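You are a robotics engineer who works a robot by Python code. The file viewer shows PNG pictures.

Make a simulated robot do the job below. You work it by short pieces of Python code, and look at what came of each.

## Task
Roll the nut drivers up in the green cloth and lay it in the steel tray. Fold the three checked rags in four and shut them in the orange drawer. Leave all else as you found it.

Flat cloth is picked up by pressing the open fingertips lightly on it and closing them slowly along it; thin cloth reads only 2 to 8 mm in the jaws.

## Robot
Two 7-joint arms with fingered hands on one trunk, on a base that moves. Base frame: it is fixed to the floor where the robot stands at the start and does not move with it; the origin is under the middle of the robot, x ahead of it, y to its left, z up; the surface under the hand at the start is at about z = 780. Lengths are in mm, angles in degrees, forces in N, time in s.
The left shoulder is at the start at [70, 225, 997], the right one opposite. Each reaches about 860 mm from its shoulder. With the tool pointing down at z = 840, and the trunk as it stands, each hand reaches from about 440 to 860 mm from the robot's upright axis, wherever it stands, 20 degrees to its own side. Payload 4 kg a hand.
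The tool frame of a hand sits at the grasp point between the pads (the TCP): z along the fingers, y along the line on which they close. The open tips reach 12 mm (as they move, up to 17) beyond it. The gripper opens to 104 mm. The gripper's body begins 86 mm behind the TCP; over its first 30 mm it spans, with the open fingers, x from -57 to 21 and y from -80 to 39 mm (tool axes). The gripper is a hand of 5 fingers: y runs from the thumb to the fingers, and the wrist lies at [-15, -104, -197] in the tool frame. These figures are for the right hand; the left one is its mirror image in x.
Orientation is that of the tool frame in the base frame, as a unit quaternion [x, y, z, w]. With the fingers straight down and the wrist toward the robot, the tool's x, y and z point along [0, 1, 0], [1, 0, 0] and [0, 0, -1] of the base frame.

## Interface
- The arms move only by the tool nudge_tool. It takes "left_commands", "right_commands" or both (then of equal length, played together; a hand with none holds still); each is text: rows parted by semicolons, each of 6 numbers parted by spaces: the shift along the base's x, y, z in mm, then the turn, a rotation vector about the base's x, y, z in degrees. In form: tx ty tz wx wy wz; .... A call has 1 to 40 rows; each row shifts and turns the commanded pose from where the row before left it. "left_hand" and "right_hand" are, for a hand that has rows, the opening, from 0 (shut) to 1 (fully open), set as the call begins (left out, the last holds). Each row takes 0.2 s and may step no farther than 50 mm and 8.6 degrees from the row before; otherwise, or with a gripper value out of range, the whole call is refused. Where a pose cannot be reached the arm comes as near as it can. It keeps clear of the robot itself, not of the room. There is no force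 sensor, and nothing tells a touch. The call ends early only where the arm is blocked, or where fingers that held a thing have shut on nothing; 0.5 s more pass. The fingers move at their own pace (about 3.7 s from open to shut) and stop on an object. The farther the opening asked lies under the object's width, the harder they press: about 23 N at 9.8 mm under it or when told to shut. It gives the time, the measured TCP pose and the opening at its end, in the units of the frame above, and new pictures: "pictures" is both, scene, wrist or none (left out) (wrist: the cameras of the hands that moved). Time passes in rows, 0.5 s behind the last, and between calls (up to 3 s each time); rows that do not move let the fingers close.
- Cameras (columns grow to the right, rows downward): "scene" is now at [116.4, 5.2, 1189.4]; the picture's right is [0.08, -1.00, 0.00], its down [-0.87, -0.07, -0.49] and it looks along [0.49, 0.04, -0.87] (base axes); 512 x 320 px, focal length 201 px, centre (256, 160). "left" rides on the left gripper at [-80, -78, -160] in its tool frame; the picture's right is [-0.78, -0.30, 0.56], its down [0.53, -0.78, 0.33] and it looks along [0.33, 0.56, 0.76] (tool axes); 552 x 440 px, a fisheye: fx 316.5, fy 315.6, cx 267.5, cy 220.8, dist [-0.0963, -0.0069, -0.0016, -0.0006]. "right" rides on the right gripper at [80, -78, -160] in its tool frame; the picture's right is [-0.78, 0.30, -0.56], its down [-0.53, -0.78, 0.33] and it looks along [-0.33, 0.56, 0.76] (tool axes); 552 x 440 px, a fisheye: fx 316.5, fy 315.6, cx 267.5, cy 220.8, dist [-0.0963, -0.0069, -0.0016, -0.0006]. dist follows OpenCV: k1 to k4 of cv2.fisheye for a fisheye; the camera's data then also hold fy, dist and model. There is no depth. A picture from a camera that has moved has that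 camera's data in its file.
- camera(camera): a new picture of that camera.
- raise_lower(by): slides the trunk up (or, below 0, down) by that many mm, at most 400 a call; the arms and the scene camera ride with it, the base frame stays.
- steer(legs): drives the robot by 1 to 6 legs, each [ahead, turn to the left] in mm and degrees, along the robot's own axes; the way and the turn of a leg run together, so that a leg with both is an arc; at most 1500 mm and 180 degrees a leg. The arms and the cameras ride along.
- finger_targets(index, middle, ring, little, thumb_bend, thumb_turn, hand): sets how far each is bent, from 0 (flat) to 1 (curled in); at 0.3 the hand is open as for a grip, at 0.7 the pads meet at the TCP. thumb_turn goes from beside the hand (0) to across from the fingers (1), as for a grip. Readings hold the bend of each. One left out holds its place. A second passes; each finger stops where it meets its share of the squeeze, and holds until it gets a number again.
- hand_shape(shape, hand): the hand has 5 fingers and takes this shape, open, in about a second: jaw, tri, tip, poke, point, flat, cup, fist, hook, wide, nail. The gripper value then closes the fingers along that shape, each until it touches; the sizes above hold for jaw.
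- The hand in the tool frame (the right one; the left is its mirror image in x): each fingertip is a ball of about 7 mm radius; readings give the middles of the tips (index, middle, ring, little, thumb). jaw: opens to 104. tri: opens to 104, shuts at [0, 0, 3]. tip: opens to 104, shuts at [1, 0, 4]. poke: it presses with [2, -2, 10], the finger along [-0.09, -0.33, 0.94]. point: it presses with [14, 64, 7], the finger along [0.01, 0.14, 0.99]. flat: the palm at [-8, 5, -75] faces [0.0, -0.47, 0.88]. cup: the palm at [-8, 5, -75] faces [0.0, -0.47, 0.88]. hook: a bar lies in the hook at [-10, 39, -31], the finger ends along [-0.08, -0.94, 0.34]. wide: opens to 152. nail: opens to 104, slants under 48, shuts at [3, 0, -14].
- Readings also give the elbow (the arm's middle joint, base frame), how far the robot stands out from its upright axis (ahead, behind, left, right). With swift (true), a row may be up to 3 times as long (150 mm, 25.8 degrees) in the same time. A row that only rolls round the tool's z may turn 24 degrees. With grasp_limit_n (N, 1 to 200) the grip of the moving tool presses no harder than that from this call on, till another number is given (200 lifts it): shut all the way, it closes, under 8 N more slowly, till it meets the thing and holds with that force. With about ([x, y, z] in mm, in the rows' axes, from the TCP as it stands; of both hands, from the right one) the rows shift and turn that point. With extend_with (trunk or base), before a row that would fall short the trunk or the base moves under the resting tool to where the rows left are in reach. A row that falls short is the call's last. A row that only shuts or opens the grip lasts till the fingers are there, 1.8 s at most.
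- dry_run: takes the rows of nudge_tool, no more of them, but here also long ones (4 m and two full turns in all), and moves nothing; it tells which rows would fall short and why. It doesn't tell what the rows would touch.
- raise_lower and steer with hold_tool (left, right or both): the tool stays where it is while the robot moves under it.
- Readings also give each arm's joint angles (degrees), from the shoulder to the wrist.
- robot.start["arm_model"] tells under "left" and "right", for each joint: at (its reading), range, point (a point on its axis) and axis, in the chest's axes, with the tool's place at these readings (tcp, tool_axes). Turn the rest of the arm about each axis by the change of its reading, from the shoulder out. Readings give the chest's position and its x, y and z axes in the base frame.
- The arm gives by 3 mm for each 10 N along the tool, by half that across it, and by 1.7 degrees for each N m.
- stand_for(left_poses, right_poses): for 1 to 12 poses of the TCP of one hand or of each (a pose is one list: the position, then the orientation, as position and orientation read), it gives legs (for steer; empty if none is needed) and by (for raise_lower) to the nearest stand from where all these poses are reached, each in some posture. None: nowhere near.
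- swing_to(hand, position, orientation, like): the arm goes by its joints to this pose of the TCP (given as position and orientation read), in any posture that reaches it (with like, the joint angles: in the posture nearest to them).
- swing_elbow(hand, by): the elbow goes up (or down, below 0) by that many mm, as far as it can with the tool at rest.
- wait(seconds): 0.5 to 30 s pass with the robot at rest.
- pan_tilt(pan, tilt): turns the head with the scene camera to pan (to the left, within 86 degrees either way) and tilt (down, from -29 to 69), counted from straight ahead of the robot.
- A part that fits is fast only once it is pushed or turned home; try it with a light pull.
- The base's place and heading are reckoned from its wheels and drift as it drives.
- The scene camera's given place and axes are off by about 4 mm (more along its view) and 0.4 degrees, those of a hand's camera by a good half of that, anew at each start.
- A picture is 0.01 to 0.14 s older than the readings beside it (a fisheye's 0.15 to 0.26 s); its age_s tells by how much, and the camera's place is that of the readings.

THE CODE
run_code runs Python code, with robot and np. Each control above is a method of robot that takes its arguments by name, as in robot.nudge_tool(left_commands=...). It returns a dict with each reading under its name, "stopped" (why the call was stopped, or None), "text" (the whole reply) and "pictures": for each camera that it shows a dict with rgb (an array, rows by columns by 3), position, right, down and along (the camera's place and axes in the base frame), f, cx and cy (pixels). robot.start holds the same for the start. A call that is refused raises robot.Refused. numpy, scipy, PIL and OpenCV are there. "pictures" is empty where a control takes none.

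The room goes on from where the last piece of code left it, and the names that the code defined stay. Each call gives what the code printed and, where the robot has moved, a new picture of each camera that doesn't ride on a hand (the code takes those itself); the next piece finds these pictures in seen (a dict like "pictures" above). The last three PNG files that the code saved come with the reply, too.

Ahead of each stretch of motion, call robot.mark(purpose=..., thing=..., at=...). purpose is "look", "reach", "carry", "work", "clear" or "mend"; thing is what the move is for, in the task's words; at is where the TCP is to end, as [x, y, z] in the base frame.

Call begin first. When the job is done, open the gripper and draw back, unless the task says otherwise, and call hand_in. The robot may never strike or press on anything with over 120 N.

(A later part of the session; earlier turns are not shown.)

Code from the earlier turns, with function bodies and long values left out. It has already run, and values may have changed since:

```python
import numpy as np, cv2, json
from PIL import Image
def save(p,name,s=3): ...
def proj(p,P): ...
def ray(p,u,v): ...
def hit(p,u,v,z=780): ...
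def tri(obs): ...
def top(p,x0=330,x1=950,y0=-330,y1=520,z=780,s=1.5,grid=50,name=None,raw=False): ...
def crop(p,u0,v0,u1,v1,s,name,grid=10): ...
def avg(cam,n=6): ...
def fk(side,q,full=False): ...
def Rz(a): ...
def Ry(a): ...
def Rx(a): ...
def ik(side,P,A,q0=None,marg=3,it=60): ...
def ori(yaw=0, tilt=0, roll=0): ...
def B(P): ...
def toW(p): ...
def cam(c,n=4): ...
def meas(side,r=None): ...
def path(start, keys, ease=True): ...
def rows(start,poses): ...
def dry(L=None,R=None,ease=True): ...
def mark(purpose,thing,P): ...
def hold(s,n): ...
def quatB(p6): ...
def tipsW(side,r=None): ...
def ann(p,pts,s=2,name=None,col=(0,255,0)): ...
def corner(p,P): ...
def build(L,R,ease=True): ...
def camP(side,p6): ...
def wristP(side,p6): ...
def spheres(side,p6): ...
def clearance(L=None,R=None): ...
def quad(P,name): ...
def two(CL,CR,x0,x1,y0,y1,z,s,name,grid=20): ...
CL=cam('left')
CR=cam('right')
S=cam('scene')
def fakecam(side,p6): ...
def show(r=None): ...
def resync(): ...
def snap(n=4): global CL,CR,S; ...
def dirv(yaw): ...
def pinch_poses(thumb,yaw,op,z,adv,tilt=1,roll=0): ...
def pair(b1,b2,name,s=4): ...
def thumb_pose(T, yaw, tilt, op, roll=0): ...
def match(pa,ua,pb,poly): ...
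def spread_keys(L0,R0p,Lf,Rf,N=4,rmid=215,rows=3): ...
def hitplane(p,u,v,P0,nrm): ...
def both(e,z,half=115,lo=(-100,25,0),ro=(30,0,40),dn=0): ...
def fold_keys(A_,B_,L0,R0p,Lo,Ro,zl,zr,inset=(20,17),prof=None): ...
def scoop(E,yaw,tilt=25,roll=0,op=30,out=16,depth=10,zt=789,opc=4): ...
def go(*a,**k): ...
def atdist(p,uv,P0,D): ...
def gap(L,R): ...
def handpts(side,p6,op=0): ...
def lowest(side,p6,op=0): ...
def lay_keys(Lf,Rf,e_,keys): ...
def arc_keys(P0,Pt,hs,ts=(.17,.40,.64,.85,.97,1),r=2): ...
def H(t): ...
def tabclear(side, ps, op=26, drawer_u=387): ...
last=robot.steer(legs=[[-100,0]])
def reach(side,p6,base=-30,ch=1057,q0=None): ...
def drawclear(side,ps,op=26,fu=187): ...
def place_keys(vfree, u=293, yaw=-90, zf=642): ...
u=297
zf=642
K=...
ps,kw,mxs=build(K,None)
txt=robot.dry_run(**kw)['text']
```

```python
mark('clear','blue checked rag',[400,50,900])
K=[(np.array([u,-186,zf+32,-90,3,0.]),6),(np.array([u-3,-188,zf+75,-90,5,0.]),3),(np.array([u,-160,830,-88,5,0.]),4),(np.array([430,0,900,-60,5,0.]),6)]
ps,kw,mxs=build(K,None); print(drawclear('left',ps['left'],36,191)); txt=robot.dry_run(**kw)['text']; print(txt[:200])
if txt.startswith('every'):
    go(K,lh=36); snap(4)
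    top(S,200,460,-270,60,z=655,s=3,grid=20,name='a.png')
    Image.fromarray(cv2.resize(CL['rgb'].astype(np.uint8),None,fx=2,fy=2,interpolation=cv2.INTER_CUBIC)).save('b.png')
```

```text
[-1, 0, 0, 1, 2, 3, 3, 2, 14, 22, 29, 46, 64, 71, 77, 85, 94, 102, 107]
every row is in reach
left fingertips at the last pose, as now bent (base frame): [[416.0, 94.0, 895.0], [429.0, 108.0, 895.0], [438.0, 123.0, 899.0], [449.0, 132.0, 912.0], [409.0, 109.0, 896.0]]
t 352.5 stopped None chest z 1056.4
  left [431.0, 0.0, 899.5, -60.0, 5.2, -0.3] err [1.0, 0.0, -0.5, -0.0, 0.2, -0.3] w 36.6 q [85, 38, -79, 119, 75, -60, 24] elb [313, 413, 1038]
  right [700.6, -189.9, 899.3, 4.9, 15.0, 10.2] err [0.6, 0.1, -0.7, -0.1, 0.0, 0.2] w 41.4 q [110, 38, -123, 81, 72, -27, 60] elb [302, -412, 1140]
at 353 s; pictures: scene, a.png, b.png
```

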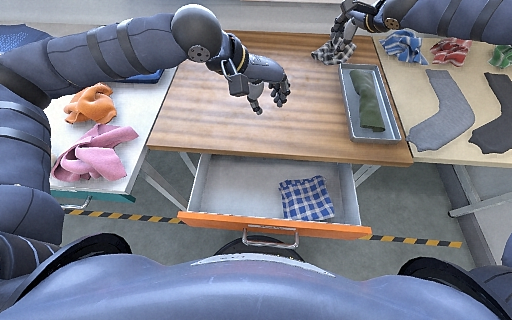

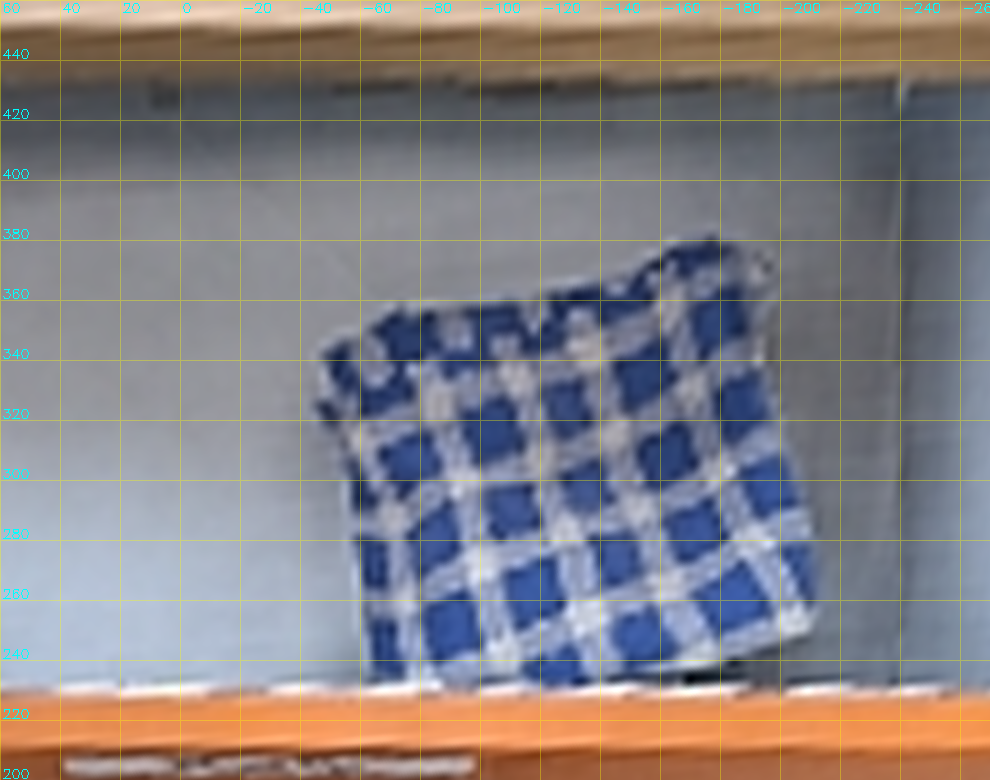

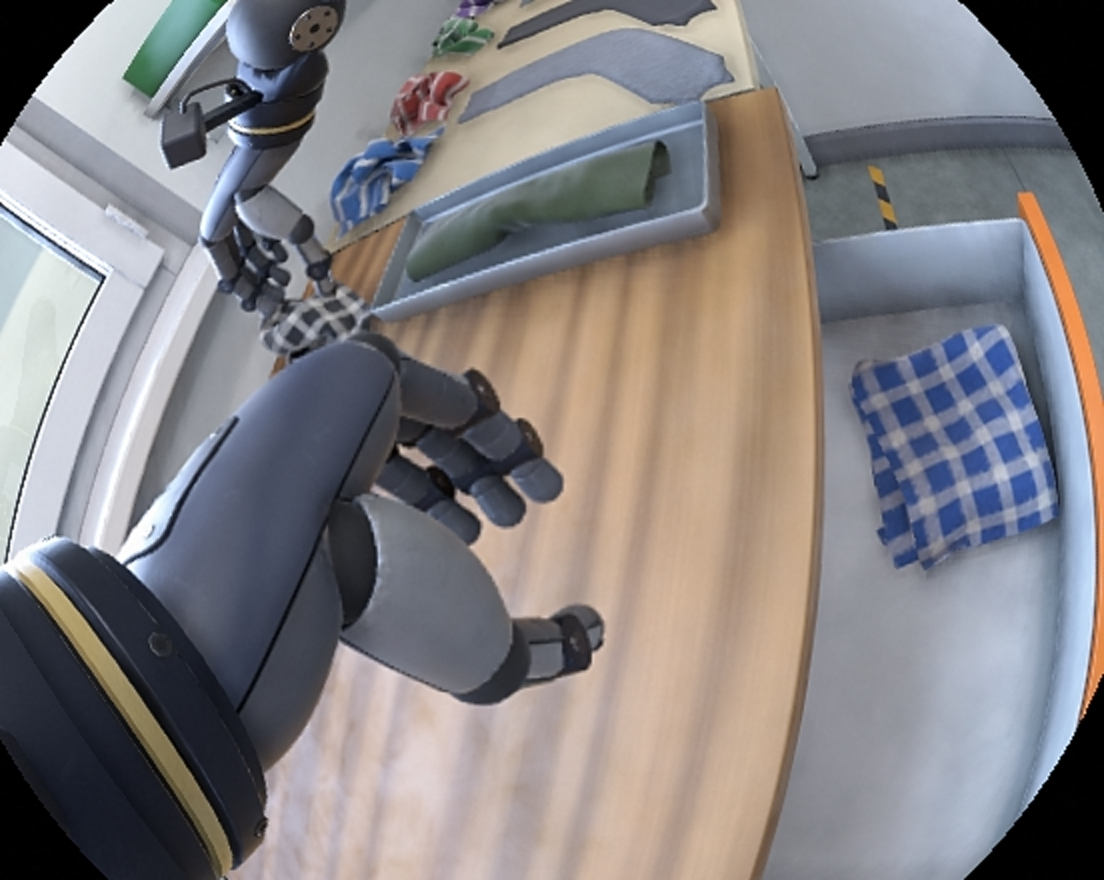

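```python
def around(p,P,rad,size=600,name=None,grid=10):
    u,v=proj(p,np.array(P,float)); dd=np.linalg.norm(np.array(P)-p['position']); r=int(rad/dd*p['f'])+1
    H_,W_=p['rgb'].shape[:2]; u0=int(np.clip(u-r,0,W_-2*r)); v0=int(np.clip(v-r,0,H_-2*r))
    im=crop(p,u0,v0,u0+2*r,v0+2*r,size/(2*r),None,grid); im=cv2.resize(im,(size,size))
    if name: Image.fromarray(im).save(name)
    return im
Pk=(840,-215,800)
ims=[around(H(253.3)[2],Pk,110),around(H(306.2)[2],Pk,110),around(H(312.2)[2],Pk,110),around(H(325.3)[1],Pk,110),around(CR,Pk,110),around(H(265.3)[2],Pk,110)]
Image.fromarray(np.vstack([np.hstack(ims[:3]),np.hstack(ims[3:])])).save('a.png')
Pr=(830,215,800)
ims=[around(H(290.9)[2],Pr,100),around(H(306.2)[1],Pr,100),around(H(306.2)[2],Pr,100),around(H(247.7)[2],Pr,100),around(H(287.7)[2],Pr,100),around(H(294.9)[2],Pr,100)]
Image.fromarray(np.vstack([np.hstack(ims[:3]),np.hstack(ims[3:])])).save('b.png')
```

```text
at 353 s; pictures: a.png, b.png
```

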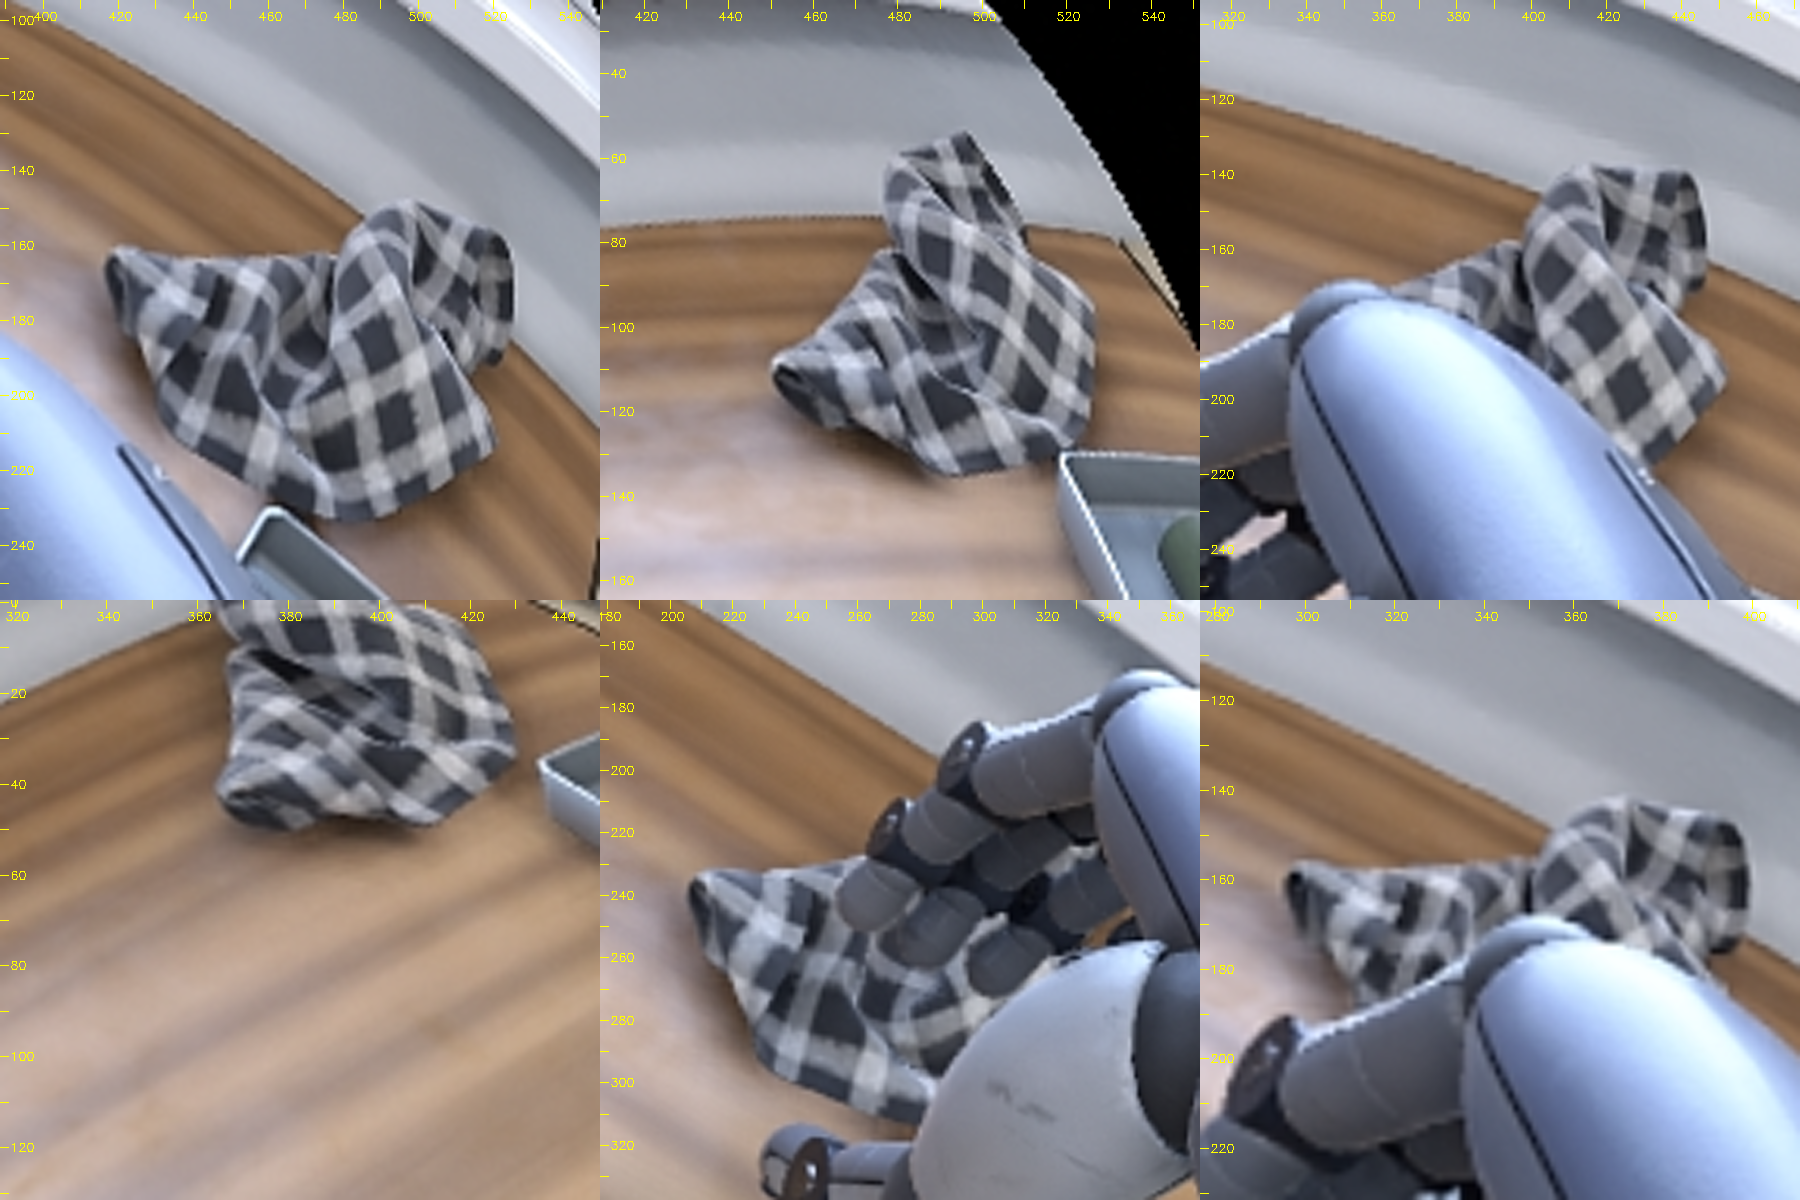

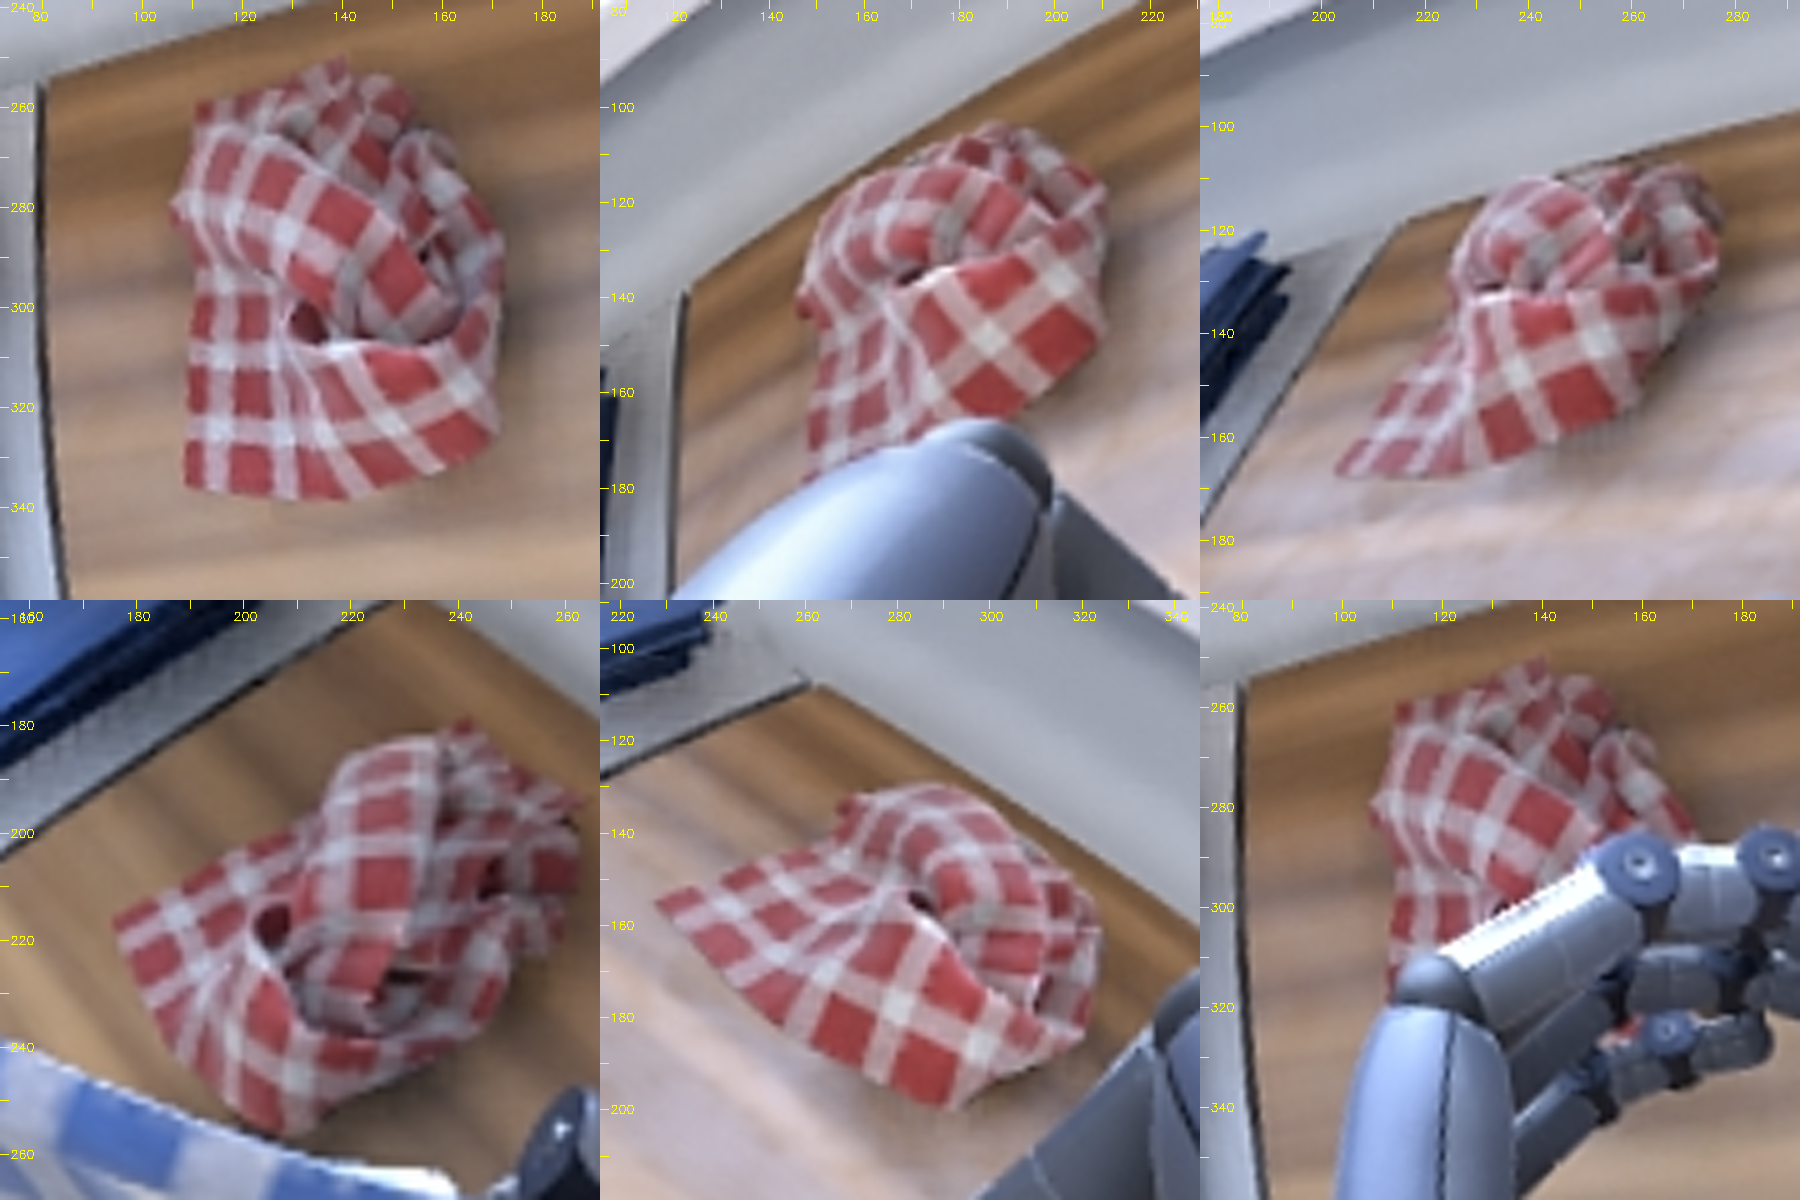

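```python
p1=H(253.3)[2]; p2=H(306.2)[2]; p3=H(325.3)[1]
print('tip',tri([(p1,417,166),(p2,451,110),(CR,206,236),(p3,365,41)]))
print('tiptop',tri([(p1,421,161),(p2,455,106),(CR,211,232),(p3,366,36)]))
print('front',tri([(p1,434,210),(p2,492,135),(CR,235,299),(p3,409,49)]))
print('x',tri([(p1,433,176),(p2,467,112),(CR,229,249)]))
a=top(p1,740,950,-320,-110,z=800,s=4,grid=20); b=top(CR,740,950,-320,-110,z=800,s=4,grid=20)
Image.fromarray(np.hstack([a,b])).save('a.png')
Image.fromarray(np.hstack([crop(CR,195,220,265,300,10,None,10),crop(p3,355,0,425,80,10,None,10)])).save('b.png')
```

```text
tip (array([ 798.8, -144.8,  798.7]), array([5.1, 0.7, 2.5, 6.7]))
tiptop (array([ 797.6, -148.8,  808.1]), array([2.8, 2.9, 2.8, 5.9]))
front (array([ 761. , -199. ,  780.8]), array([1.8, 1.2, 4.8, 5.4]))
x (array([ 802.2, -171.7,  792. ]), array([0.9, 0.7, 0.9]))
at 353 s; pictures: a.png, b.png
```

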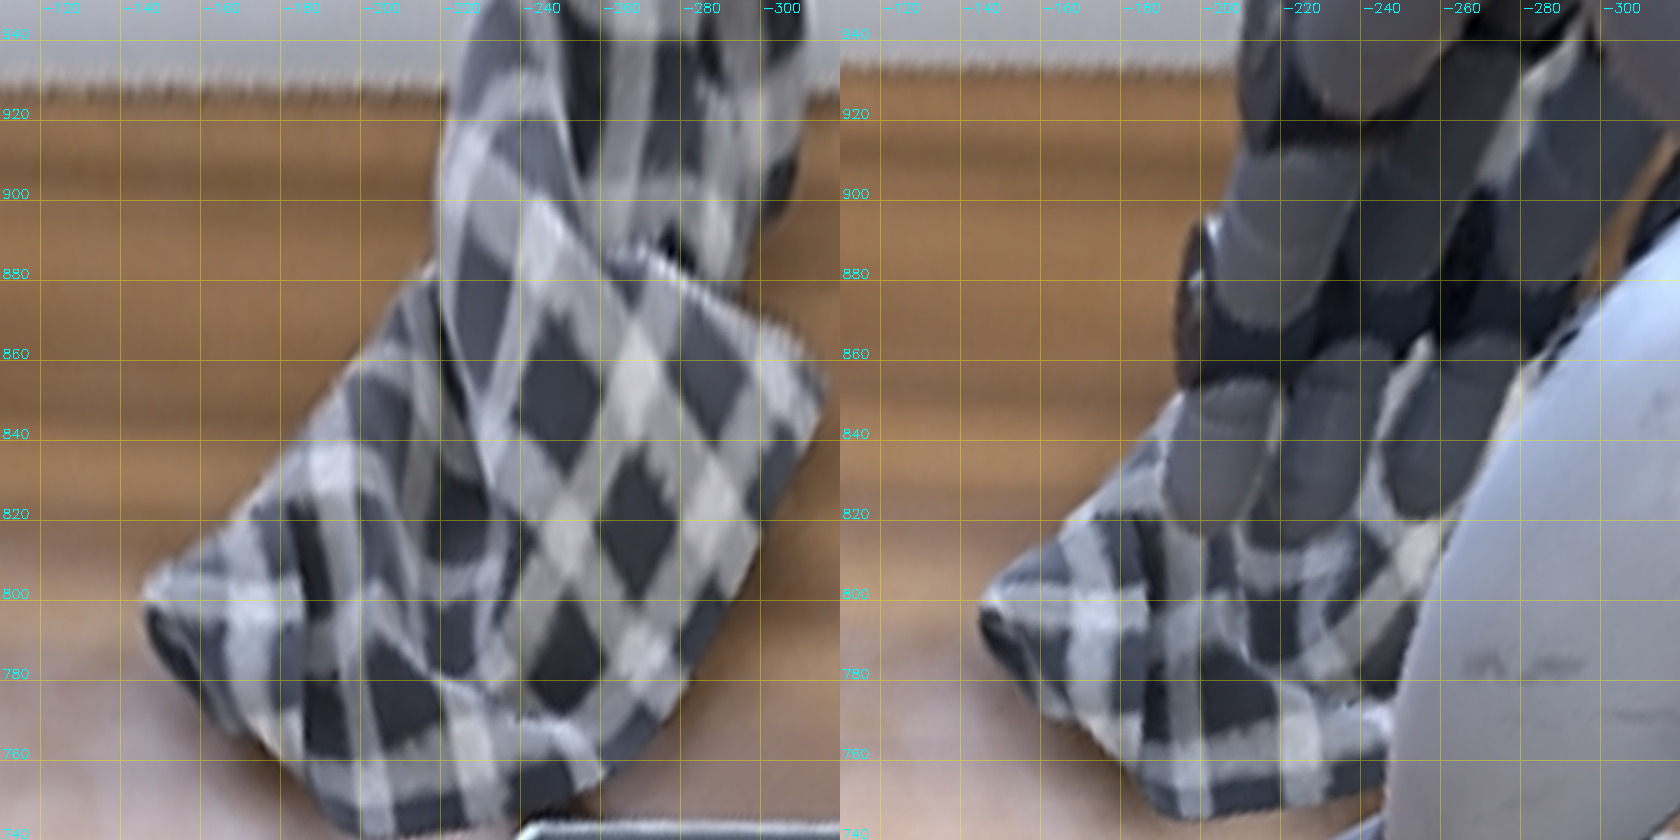

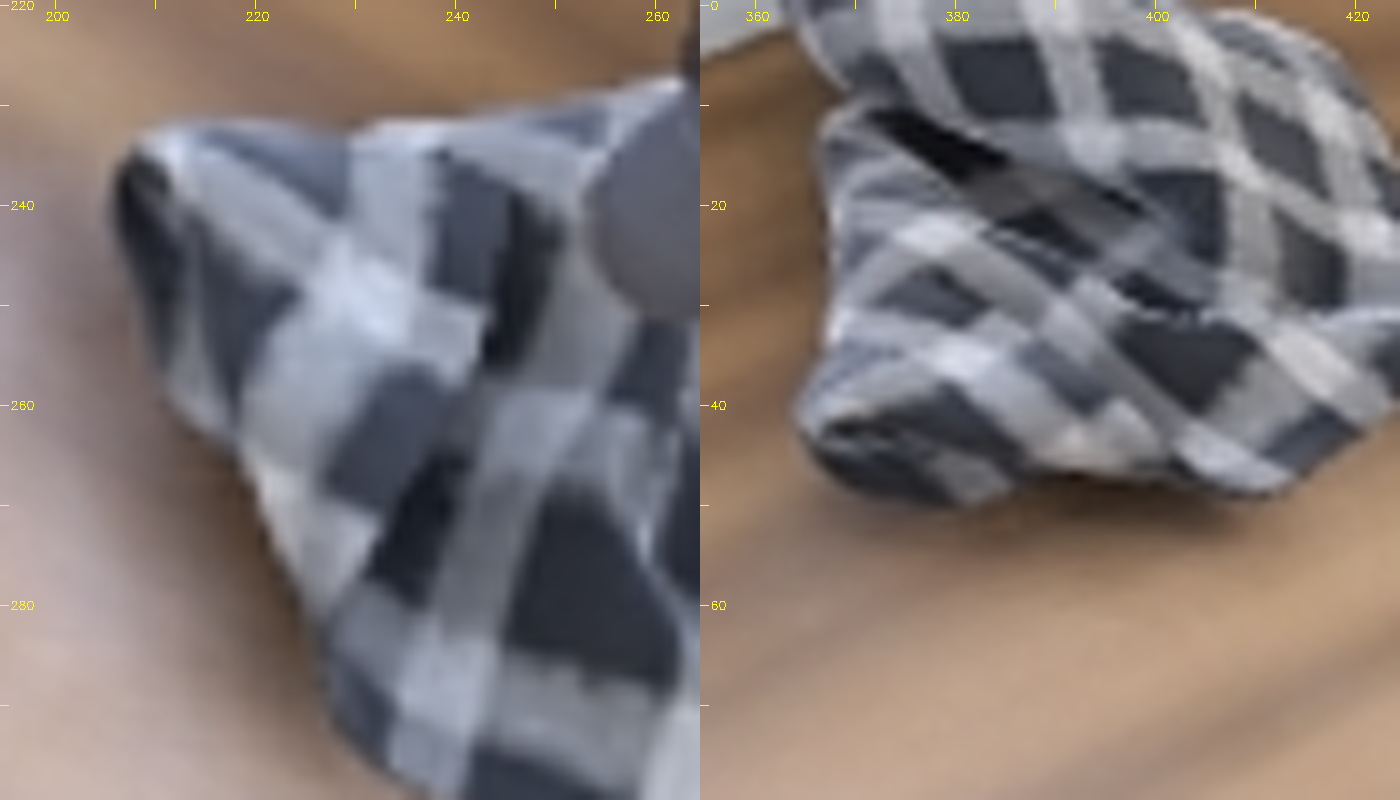

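```python
g0=thumb_pose((764,-163,789.5),3,14,56); g1=np.array([803,-161,795,3,12,0.])
ga=g0.copy(); ga[2]=840; ga[0]-=15
Lw=np.array([520,160,940,-10,0,-45.])
print(g0.round(1),reach('right',g0),reach('right',g1),reach('left',Lw)); dry([(Lw,9)],[(ga,5),(g0,4)])
mark('reach','black checked rag, edge',g1[:3])
go([(Lw,9)],[(ga,5),(g0,4)],rh=56)
snap(4); print(tipsW('right').round())
pair((200,0,500,270),(150,150,450,420),'a.png',s=3)
```

```text
[ 797.6 -161.2  801.2    3.    14.     0. ] (np.float64(0.2), [92.0, 12.0, -122.0, 38.0, 83.0, -26.0, 43.0], [366.0, -277.0, 1055.0]) (np.float64(0.0), [89.0, 9.0, -119.0, 30.0, 92.0, -29.0, 31.0], [368.0, -258.0, 1040.0]) (np.float64(0.0), [74.0, 64.0, -68.0, 106.0, 100.0, -45.0, 42.0], [199.0, 512.0, 1020.0])
{'left': array([22.2,  7.8]), 'right': array([21.7,  2.5])}
every row is in reach
left fingertips at the last pose, as now bent (base frame): [[492.0, 276.0, 941.0], [491.0, 288.0, 929.0], [491.0, 303.0, 919.0], [492.0, 322.0, 917.0], [440.0, 277.0, 937.0]]
right fingertips at the last pose, as now bent (base frame): [[839.0, 51.0, 804.0], [844.0, 34.0, 804.0], [848.0, 19.0, 808.0], [853.0, 5.0, 820.0], [787.0, 28.0, 791.0]]
t 355.2 stopped None chest z 1057.6
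  left [520.0, 160.5, 938.8, -10.0, -0.1, -45.1] err [-0.0, 0.5, -1.2, 0.0, -0.1, -0.1] w 36.6 q [74, 64, -68, 106, 99, -45, 42] elb [200, 512, 1019]
  right [797.8, -161.0, 801.7, 3.2, 14.0, 0.4] err [0.1, 0.3, 0.5, 0.2, 0.0, 0.4] w 56.2 q [91, 14, -118, 40, 79, -28, 43] elb [367, -284, 1052]
[[ 832. -152.  807.]
 [ 833. -170.  806.]
 [ 834. -186.  810.]
 [ 835. -202.  823.]
 [ 763. -164.  789.]]
at 355 s; pictures: scene, a.png
```

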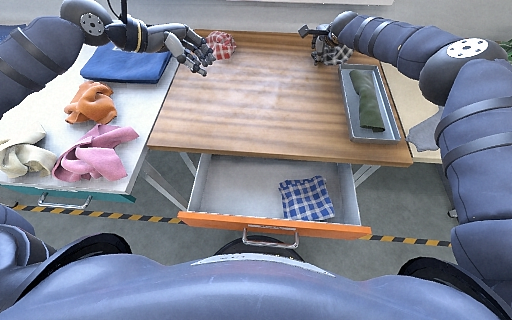

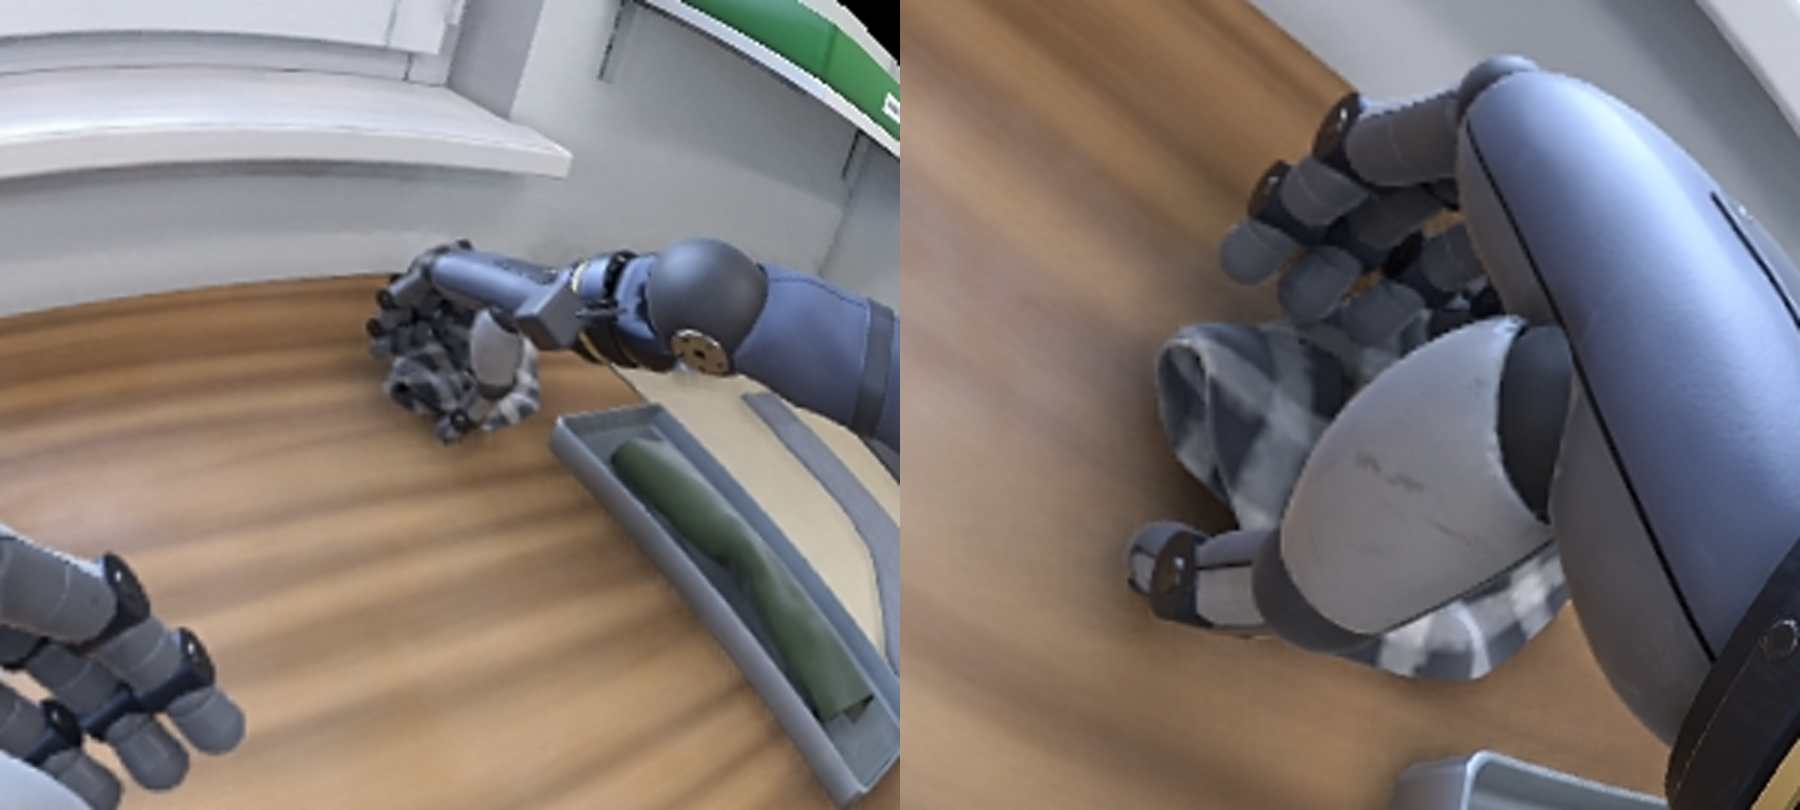

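```python
go(R=[(g1,5),(g1,6)],rh=0,ease=False,grasp_limit_n=12)
print(last['right_fingertips'])
K=[(np.array([795,-140,850,3,12,0.]),3),(np.array([760,-70,960,0,10,5.]),5),(np.array([660,-30,1080,0,5,10.]),5),(np.array([590,-20,1150,0,0,15.]),5)]
dry(None,K); print(clearance(None,K))
mark('work','black checked rag: lift and shake out',K[-1][0][:3])
go(R=K)
robot.wait(seconds=1.0); snap(4)
pair((100,0,552,440),(0,100,452,440),'a.png',s=2) if False else None
Image.fromarray(np.hstack([crop(CL,150,0,552,440,2.1,None,20),crop(CR,50,0,452,440,2.1,None,20)])).save('a.png')
crop(S,200,0,340,130,7,'b.png',10)
```

```text
t 357.8 stopped None chest z 1057.5
  left [519.8, 160.2, 939.0, -10.1, 0.1, -45.0] err [-0.2, 0.2, -1.0, -0.1, 0.1, -0.0] w 36.6 q [74, 64, -68, 106, 99, -45, 42] elb [200, 512, 1019]
  right [803.1, -160.9, 796.2, 2.9, 12.2, 0.1] err [0.1, 0.1, 1.2, -0.1, 0.2, 0.1] w 0.0 q [88, 10, -115, 32, 85, -30, 33] elb [370, -266, 1038]
[[6.1, 5.0, 5.4], [-10.6, 3.6, 5.0], [-26.9, 0.0, 0.5], [-42.7, 2.2, -12.3], [-0.1, -11.7, 4.6]]
{'right': array([35.7,  1.7])}
every row is in reach
right fingertips at the last pose, as now bent (base frame): [[581.0, 130.0, 1146.0], [583.0, 114.0, 1141.0], [584.0, 98.0, 1142.0], [590.0, 80.0, 1150.0], [567.0, 122.0, 1146.0]]
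[241, 234, 227, 220, 213, 208, 206, 209, 215, 224, 219, 215, 217, 223, 231, 240, 244, 243]
t 362.2 stopped None chest z 1057.4
  left [520.6, 160.2, 939.4, -10.1, 0.1, -45.0] err [0.6, 0.2, -0.6, -0.1, 0.1, -0.0] w 36.6 q [74, 63, -67, 106, 99, -45, 42] elb [200, 512, 1019]
  right [590.5, -20.5, 1148.8, 0.1, -0.1, 15.1] err [0.5, -0.5, -1.2, 0.1, -0.1, 0.1] w 0.0 q [131, 19, -105, 72, 105, -69, 59] elb [288, -313, 1261]
at 367 s; pictures: scene, a.png, b.png
```

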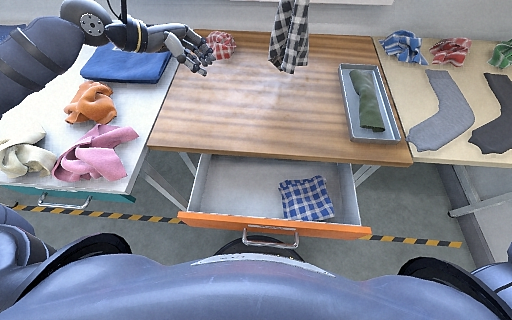

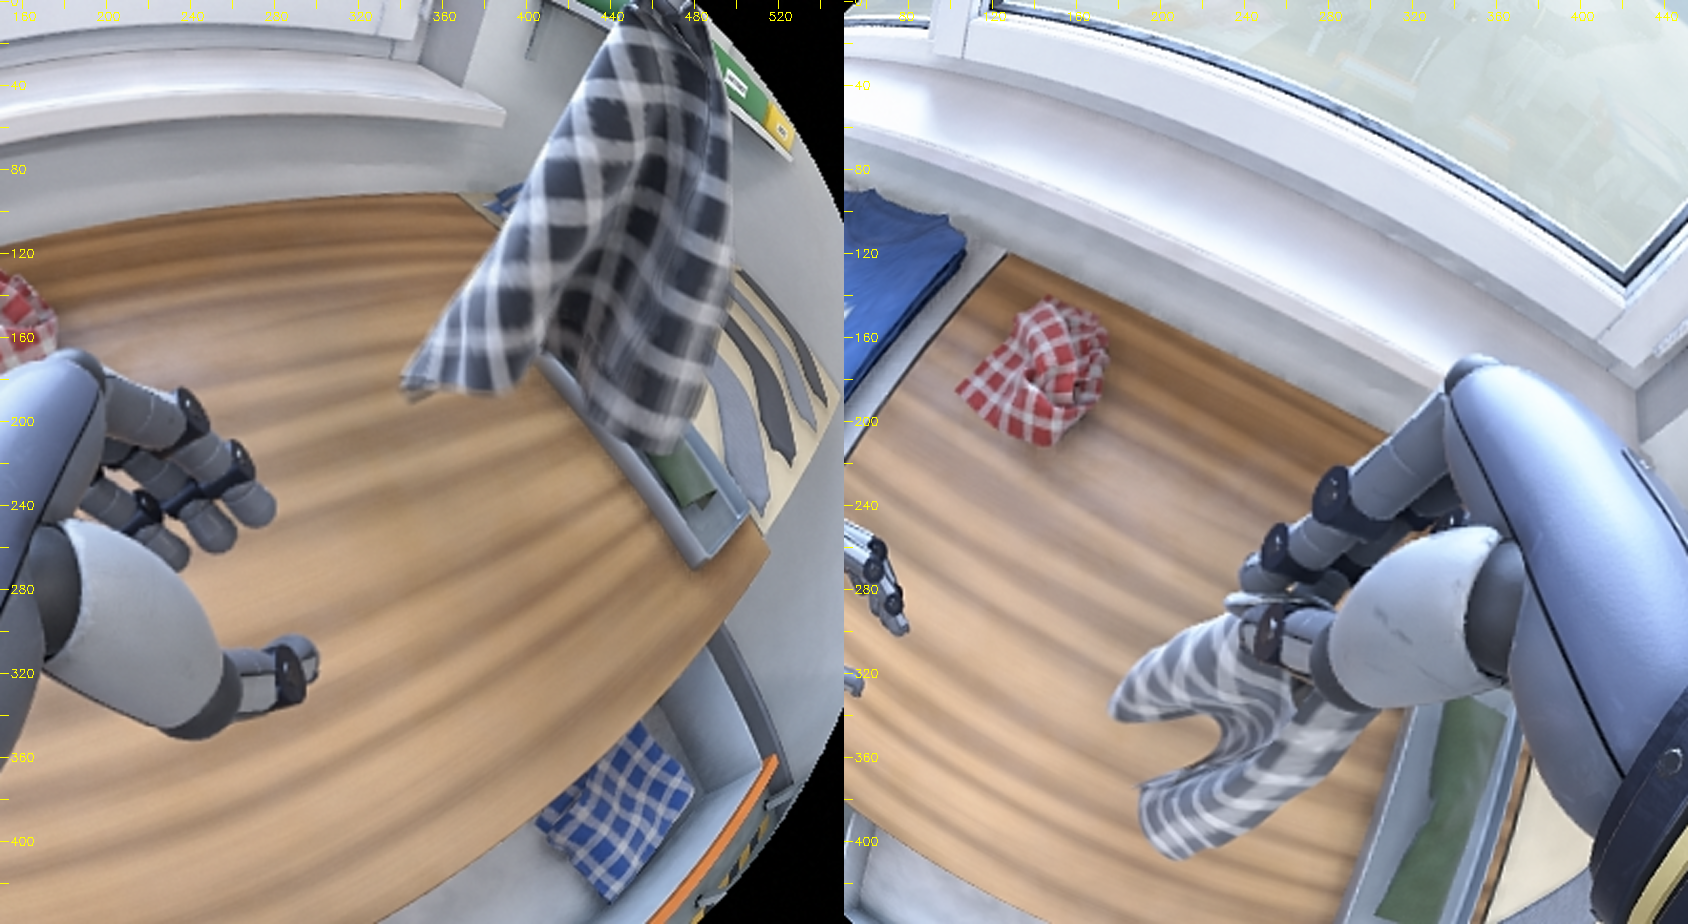

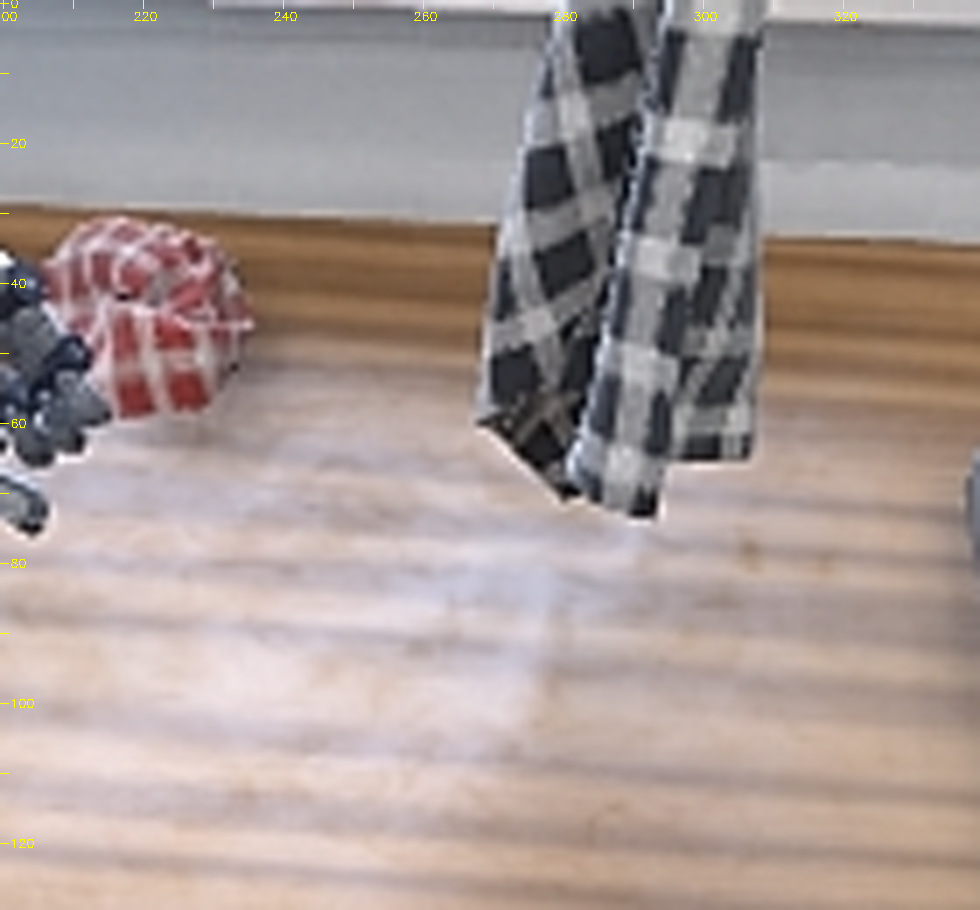

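```python
snap(4)
crop(CL,320,0,520,240,4.5,'a.png',10)
crop(CR,160,260,330,420,6,'b.png',10)
crop(S,250,0,330,90,10,'c.png',10)
```

```text
at 367 s; pictures: a.png, b.png, c.png
```

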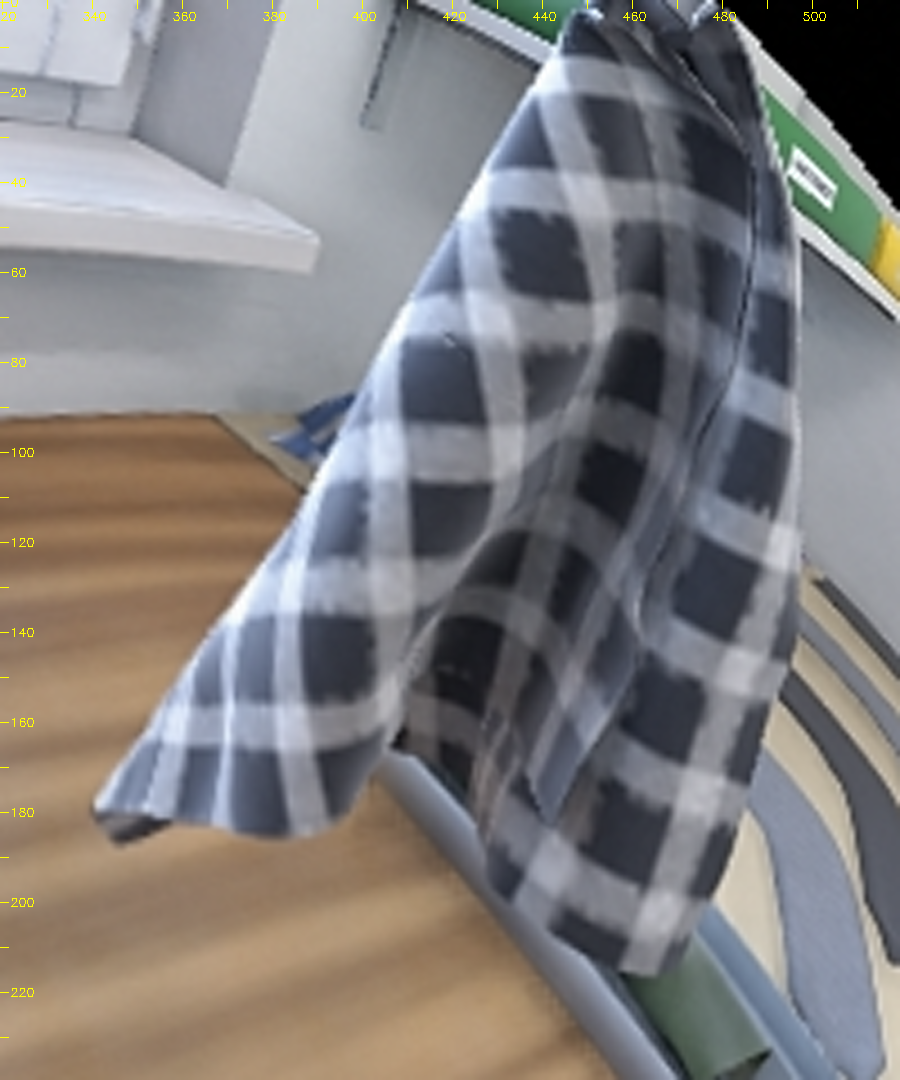

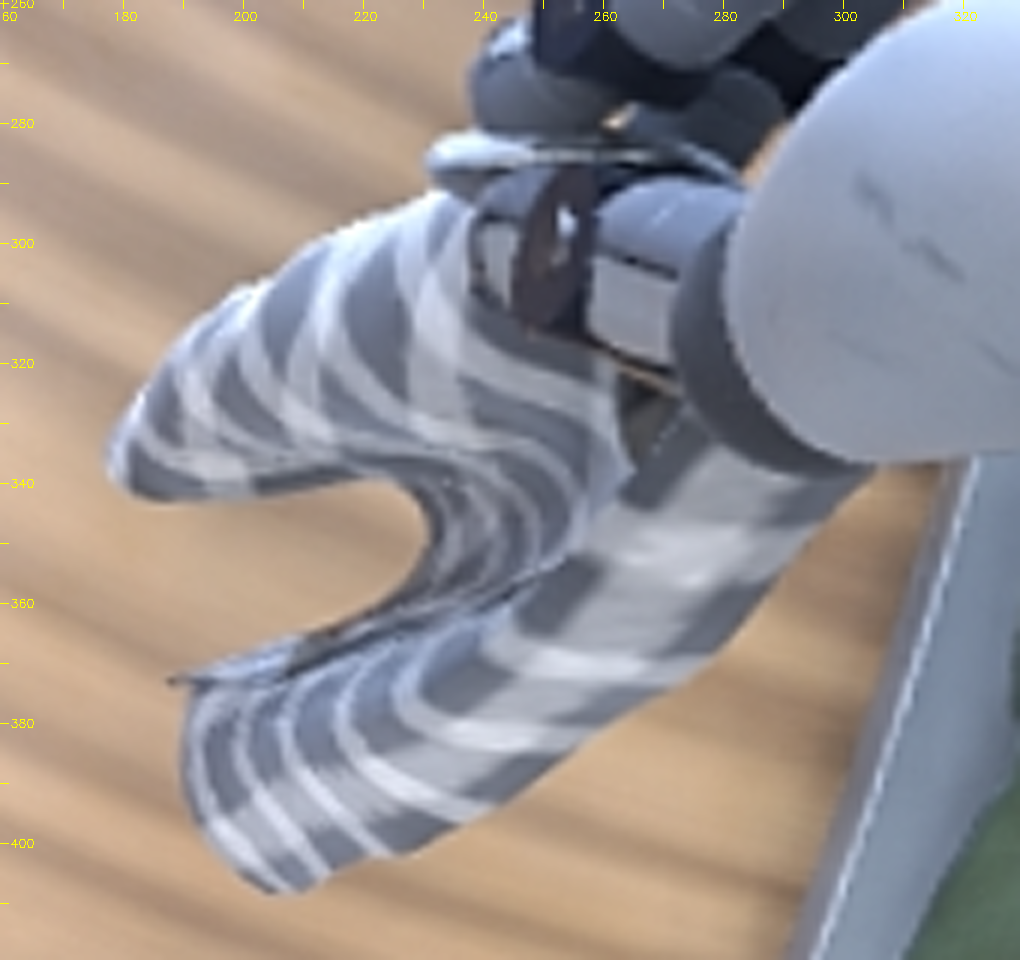

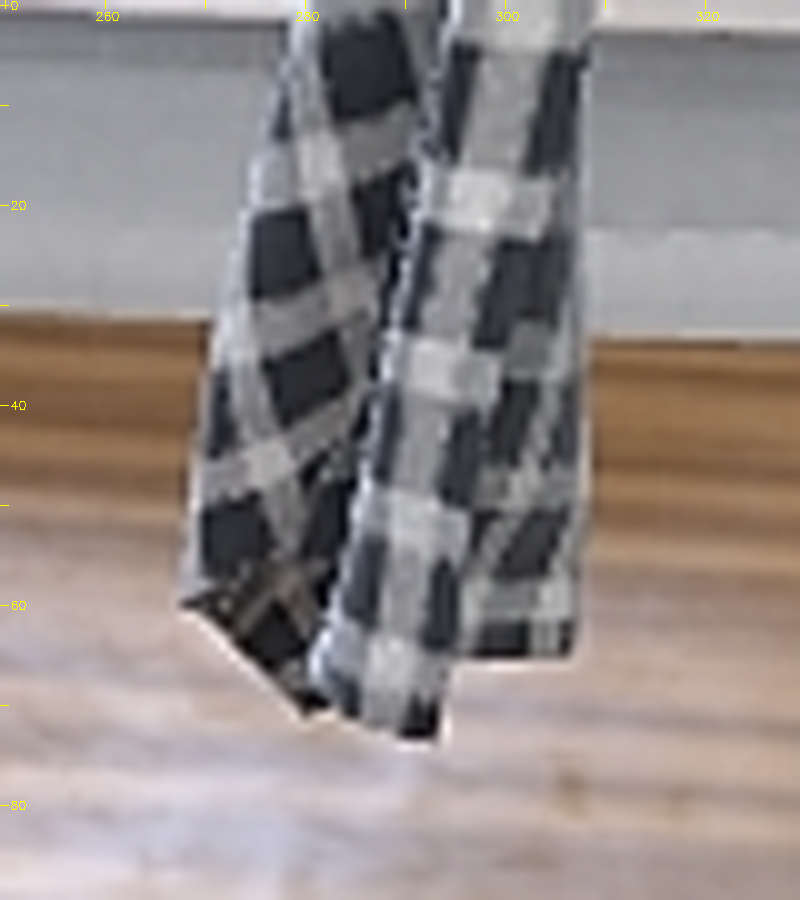

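```python
print('A',tri([(CL,441,182),(CR,187,373)]))
print('near lobe',tri([(CL,464,216),(CR,207,408),(S,293,74)]))
print('far lobe',tri([(CL,341,179),(CR,178,337),(S,267.5,60)]))
print('lowest',tri([(CL,346,187),(S,280,71)]))
ed=[(187,373),(207,373),(230,363),(252,353),(265,340)]
for uv in [(450,165),(461,143),(463,127),(474,97),(484,70)]:
    print(uv,match(CL,uv,CR,ed)[:2],match(CL,uv,S,[(280.5,65),(284,50),(288,30),(293,0)])[:2])
print('inner',match(CL,(436,170),CR,[(187,373),(207,366),(222,361),(231,349)])[:2], match(CL,(428,190),CR,[(191,375),(190,388),(195,399),(207,408)])[:2])
Image.fromarray(np.hstack([crop(CL,415,110,495,220,9,None,10),crop(CR,175,335,265,445,9,None,10)[:, :]]) if False else crop(CL,410,110,500,225,9,None,10)).save('a.png')
```

```text
A (array([524.8, -12.6, 968.1]), array([3.2, 3.2]))
near lobe (array([492. , -49.9, 942.5]), array([4.2, 5.4, 2. ]))
far lobe (array([585. ,  18.3, 908.4]), array([22.1, 21.2,  4.9]))
lowest (array([632.9, -26. , 846.2]), array([1.7, 1.7]))
(450, 165) (array([538.4, -40.4, 973.7]), np.float64(0.1)) (array([533.4, -23.8, 982.4]), np.float64(0.3))
(461, 143) (array([ 540.3,  -39.6, 1001.7]), np.float64(0.1)) (array([ 535.7,  -25.8, 1007. ]), np.float64(0.2))
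(463, 127) (array([ 548.5,  -46. , 1014.3]), np.float64(0.1)) (array([ 542. ,  -27.2, 1020.5]), np.float64(0.3))
(474, 97) (array([ 552.8,  -47. , 1049.1]), np.float64(0.0)) (array([ 546.1,  -28.7, 1052.7]), np.float64(0.4))
(484, 70) (array([ 553.5,  -44.5, 1082.1]), np.float64(0.0)) (array([ 543.9,  -28.3, 1075.2]), np.float64(9.3))
inner (array([549.8, -43.8, 954.7]), np.float64(0.0)) (array([528.9, -18.2, 947.7]), np.float64(7.3))
at 367 s; pictures: a.png
```

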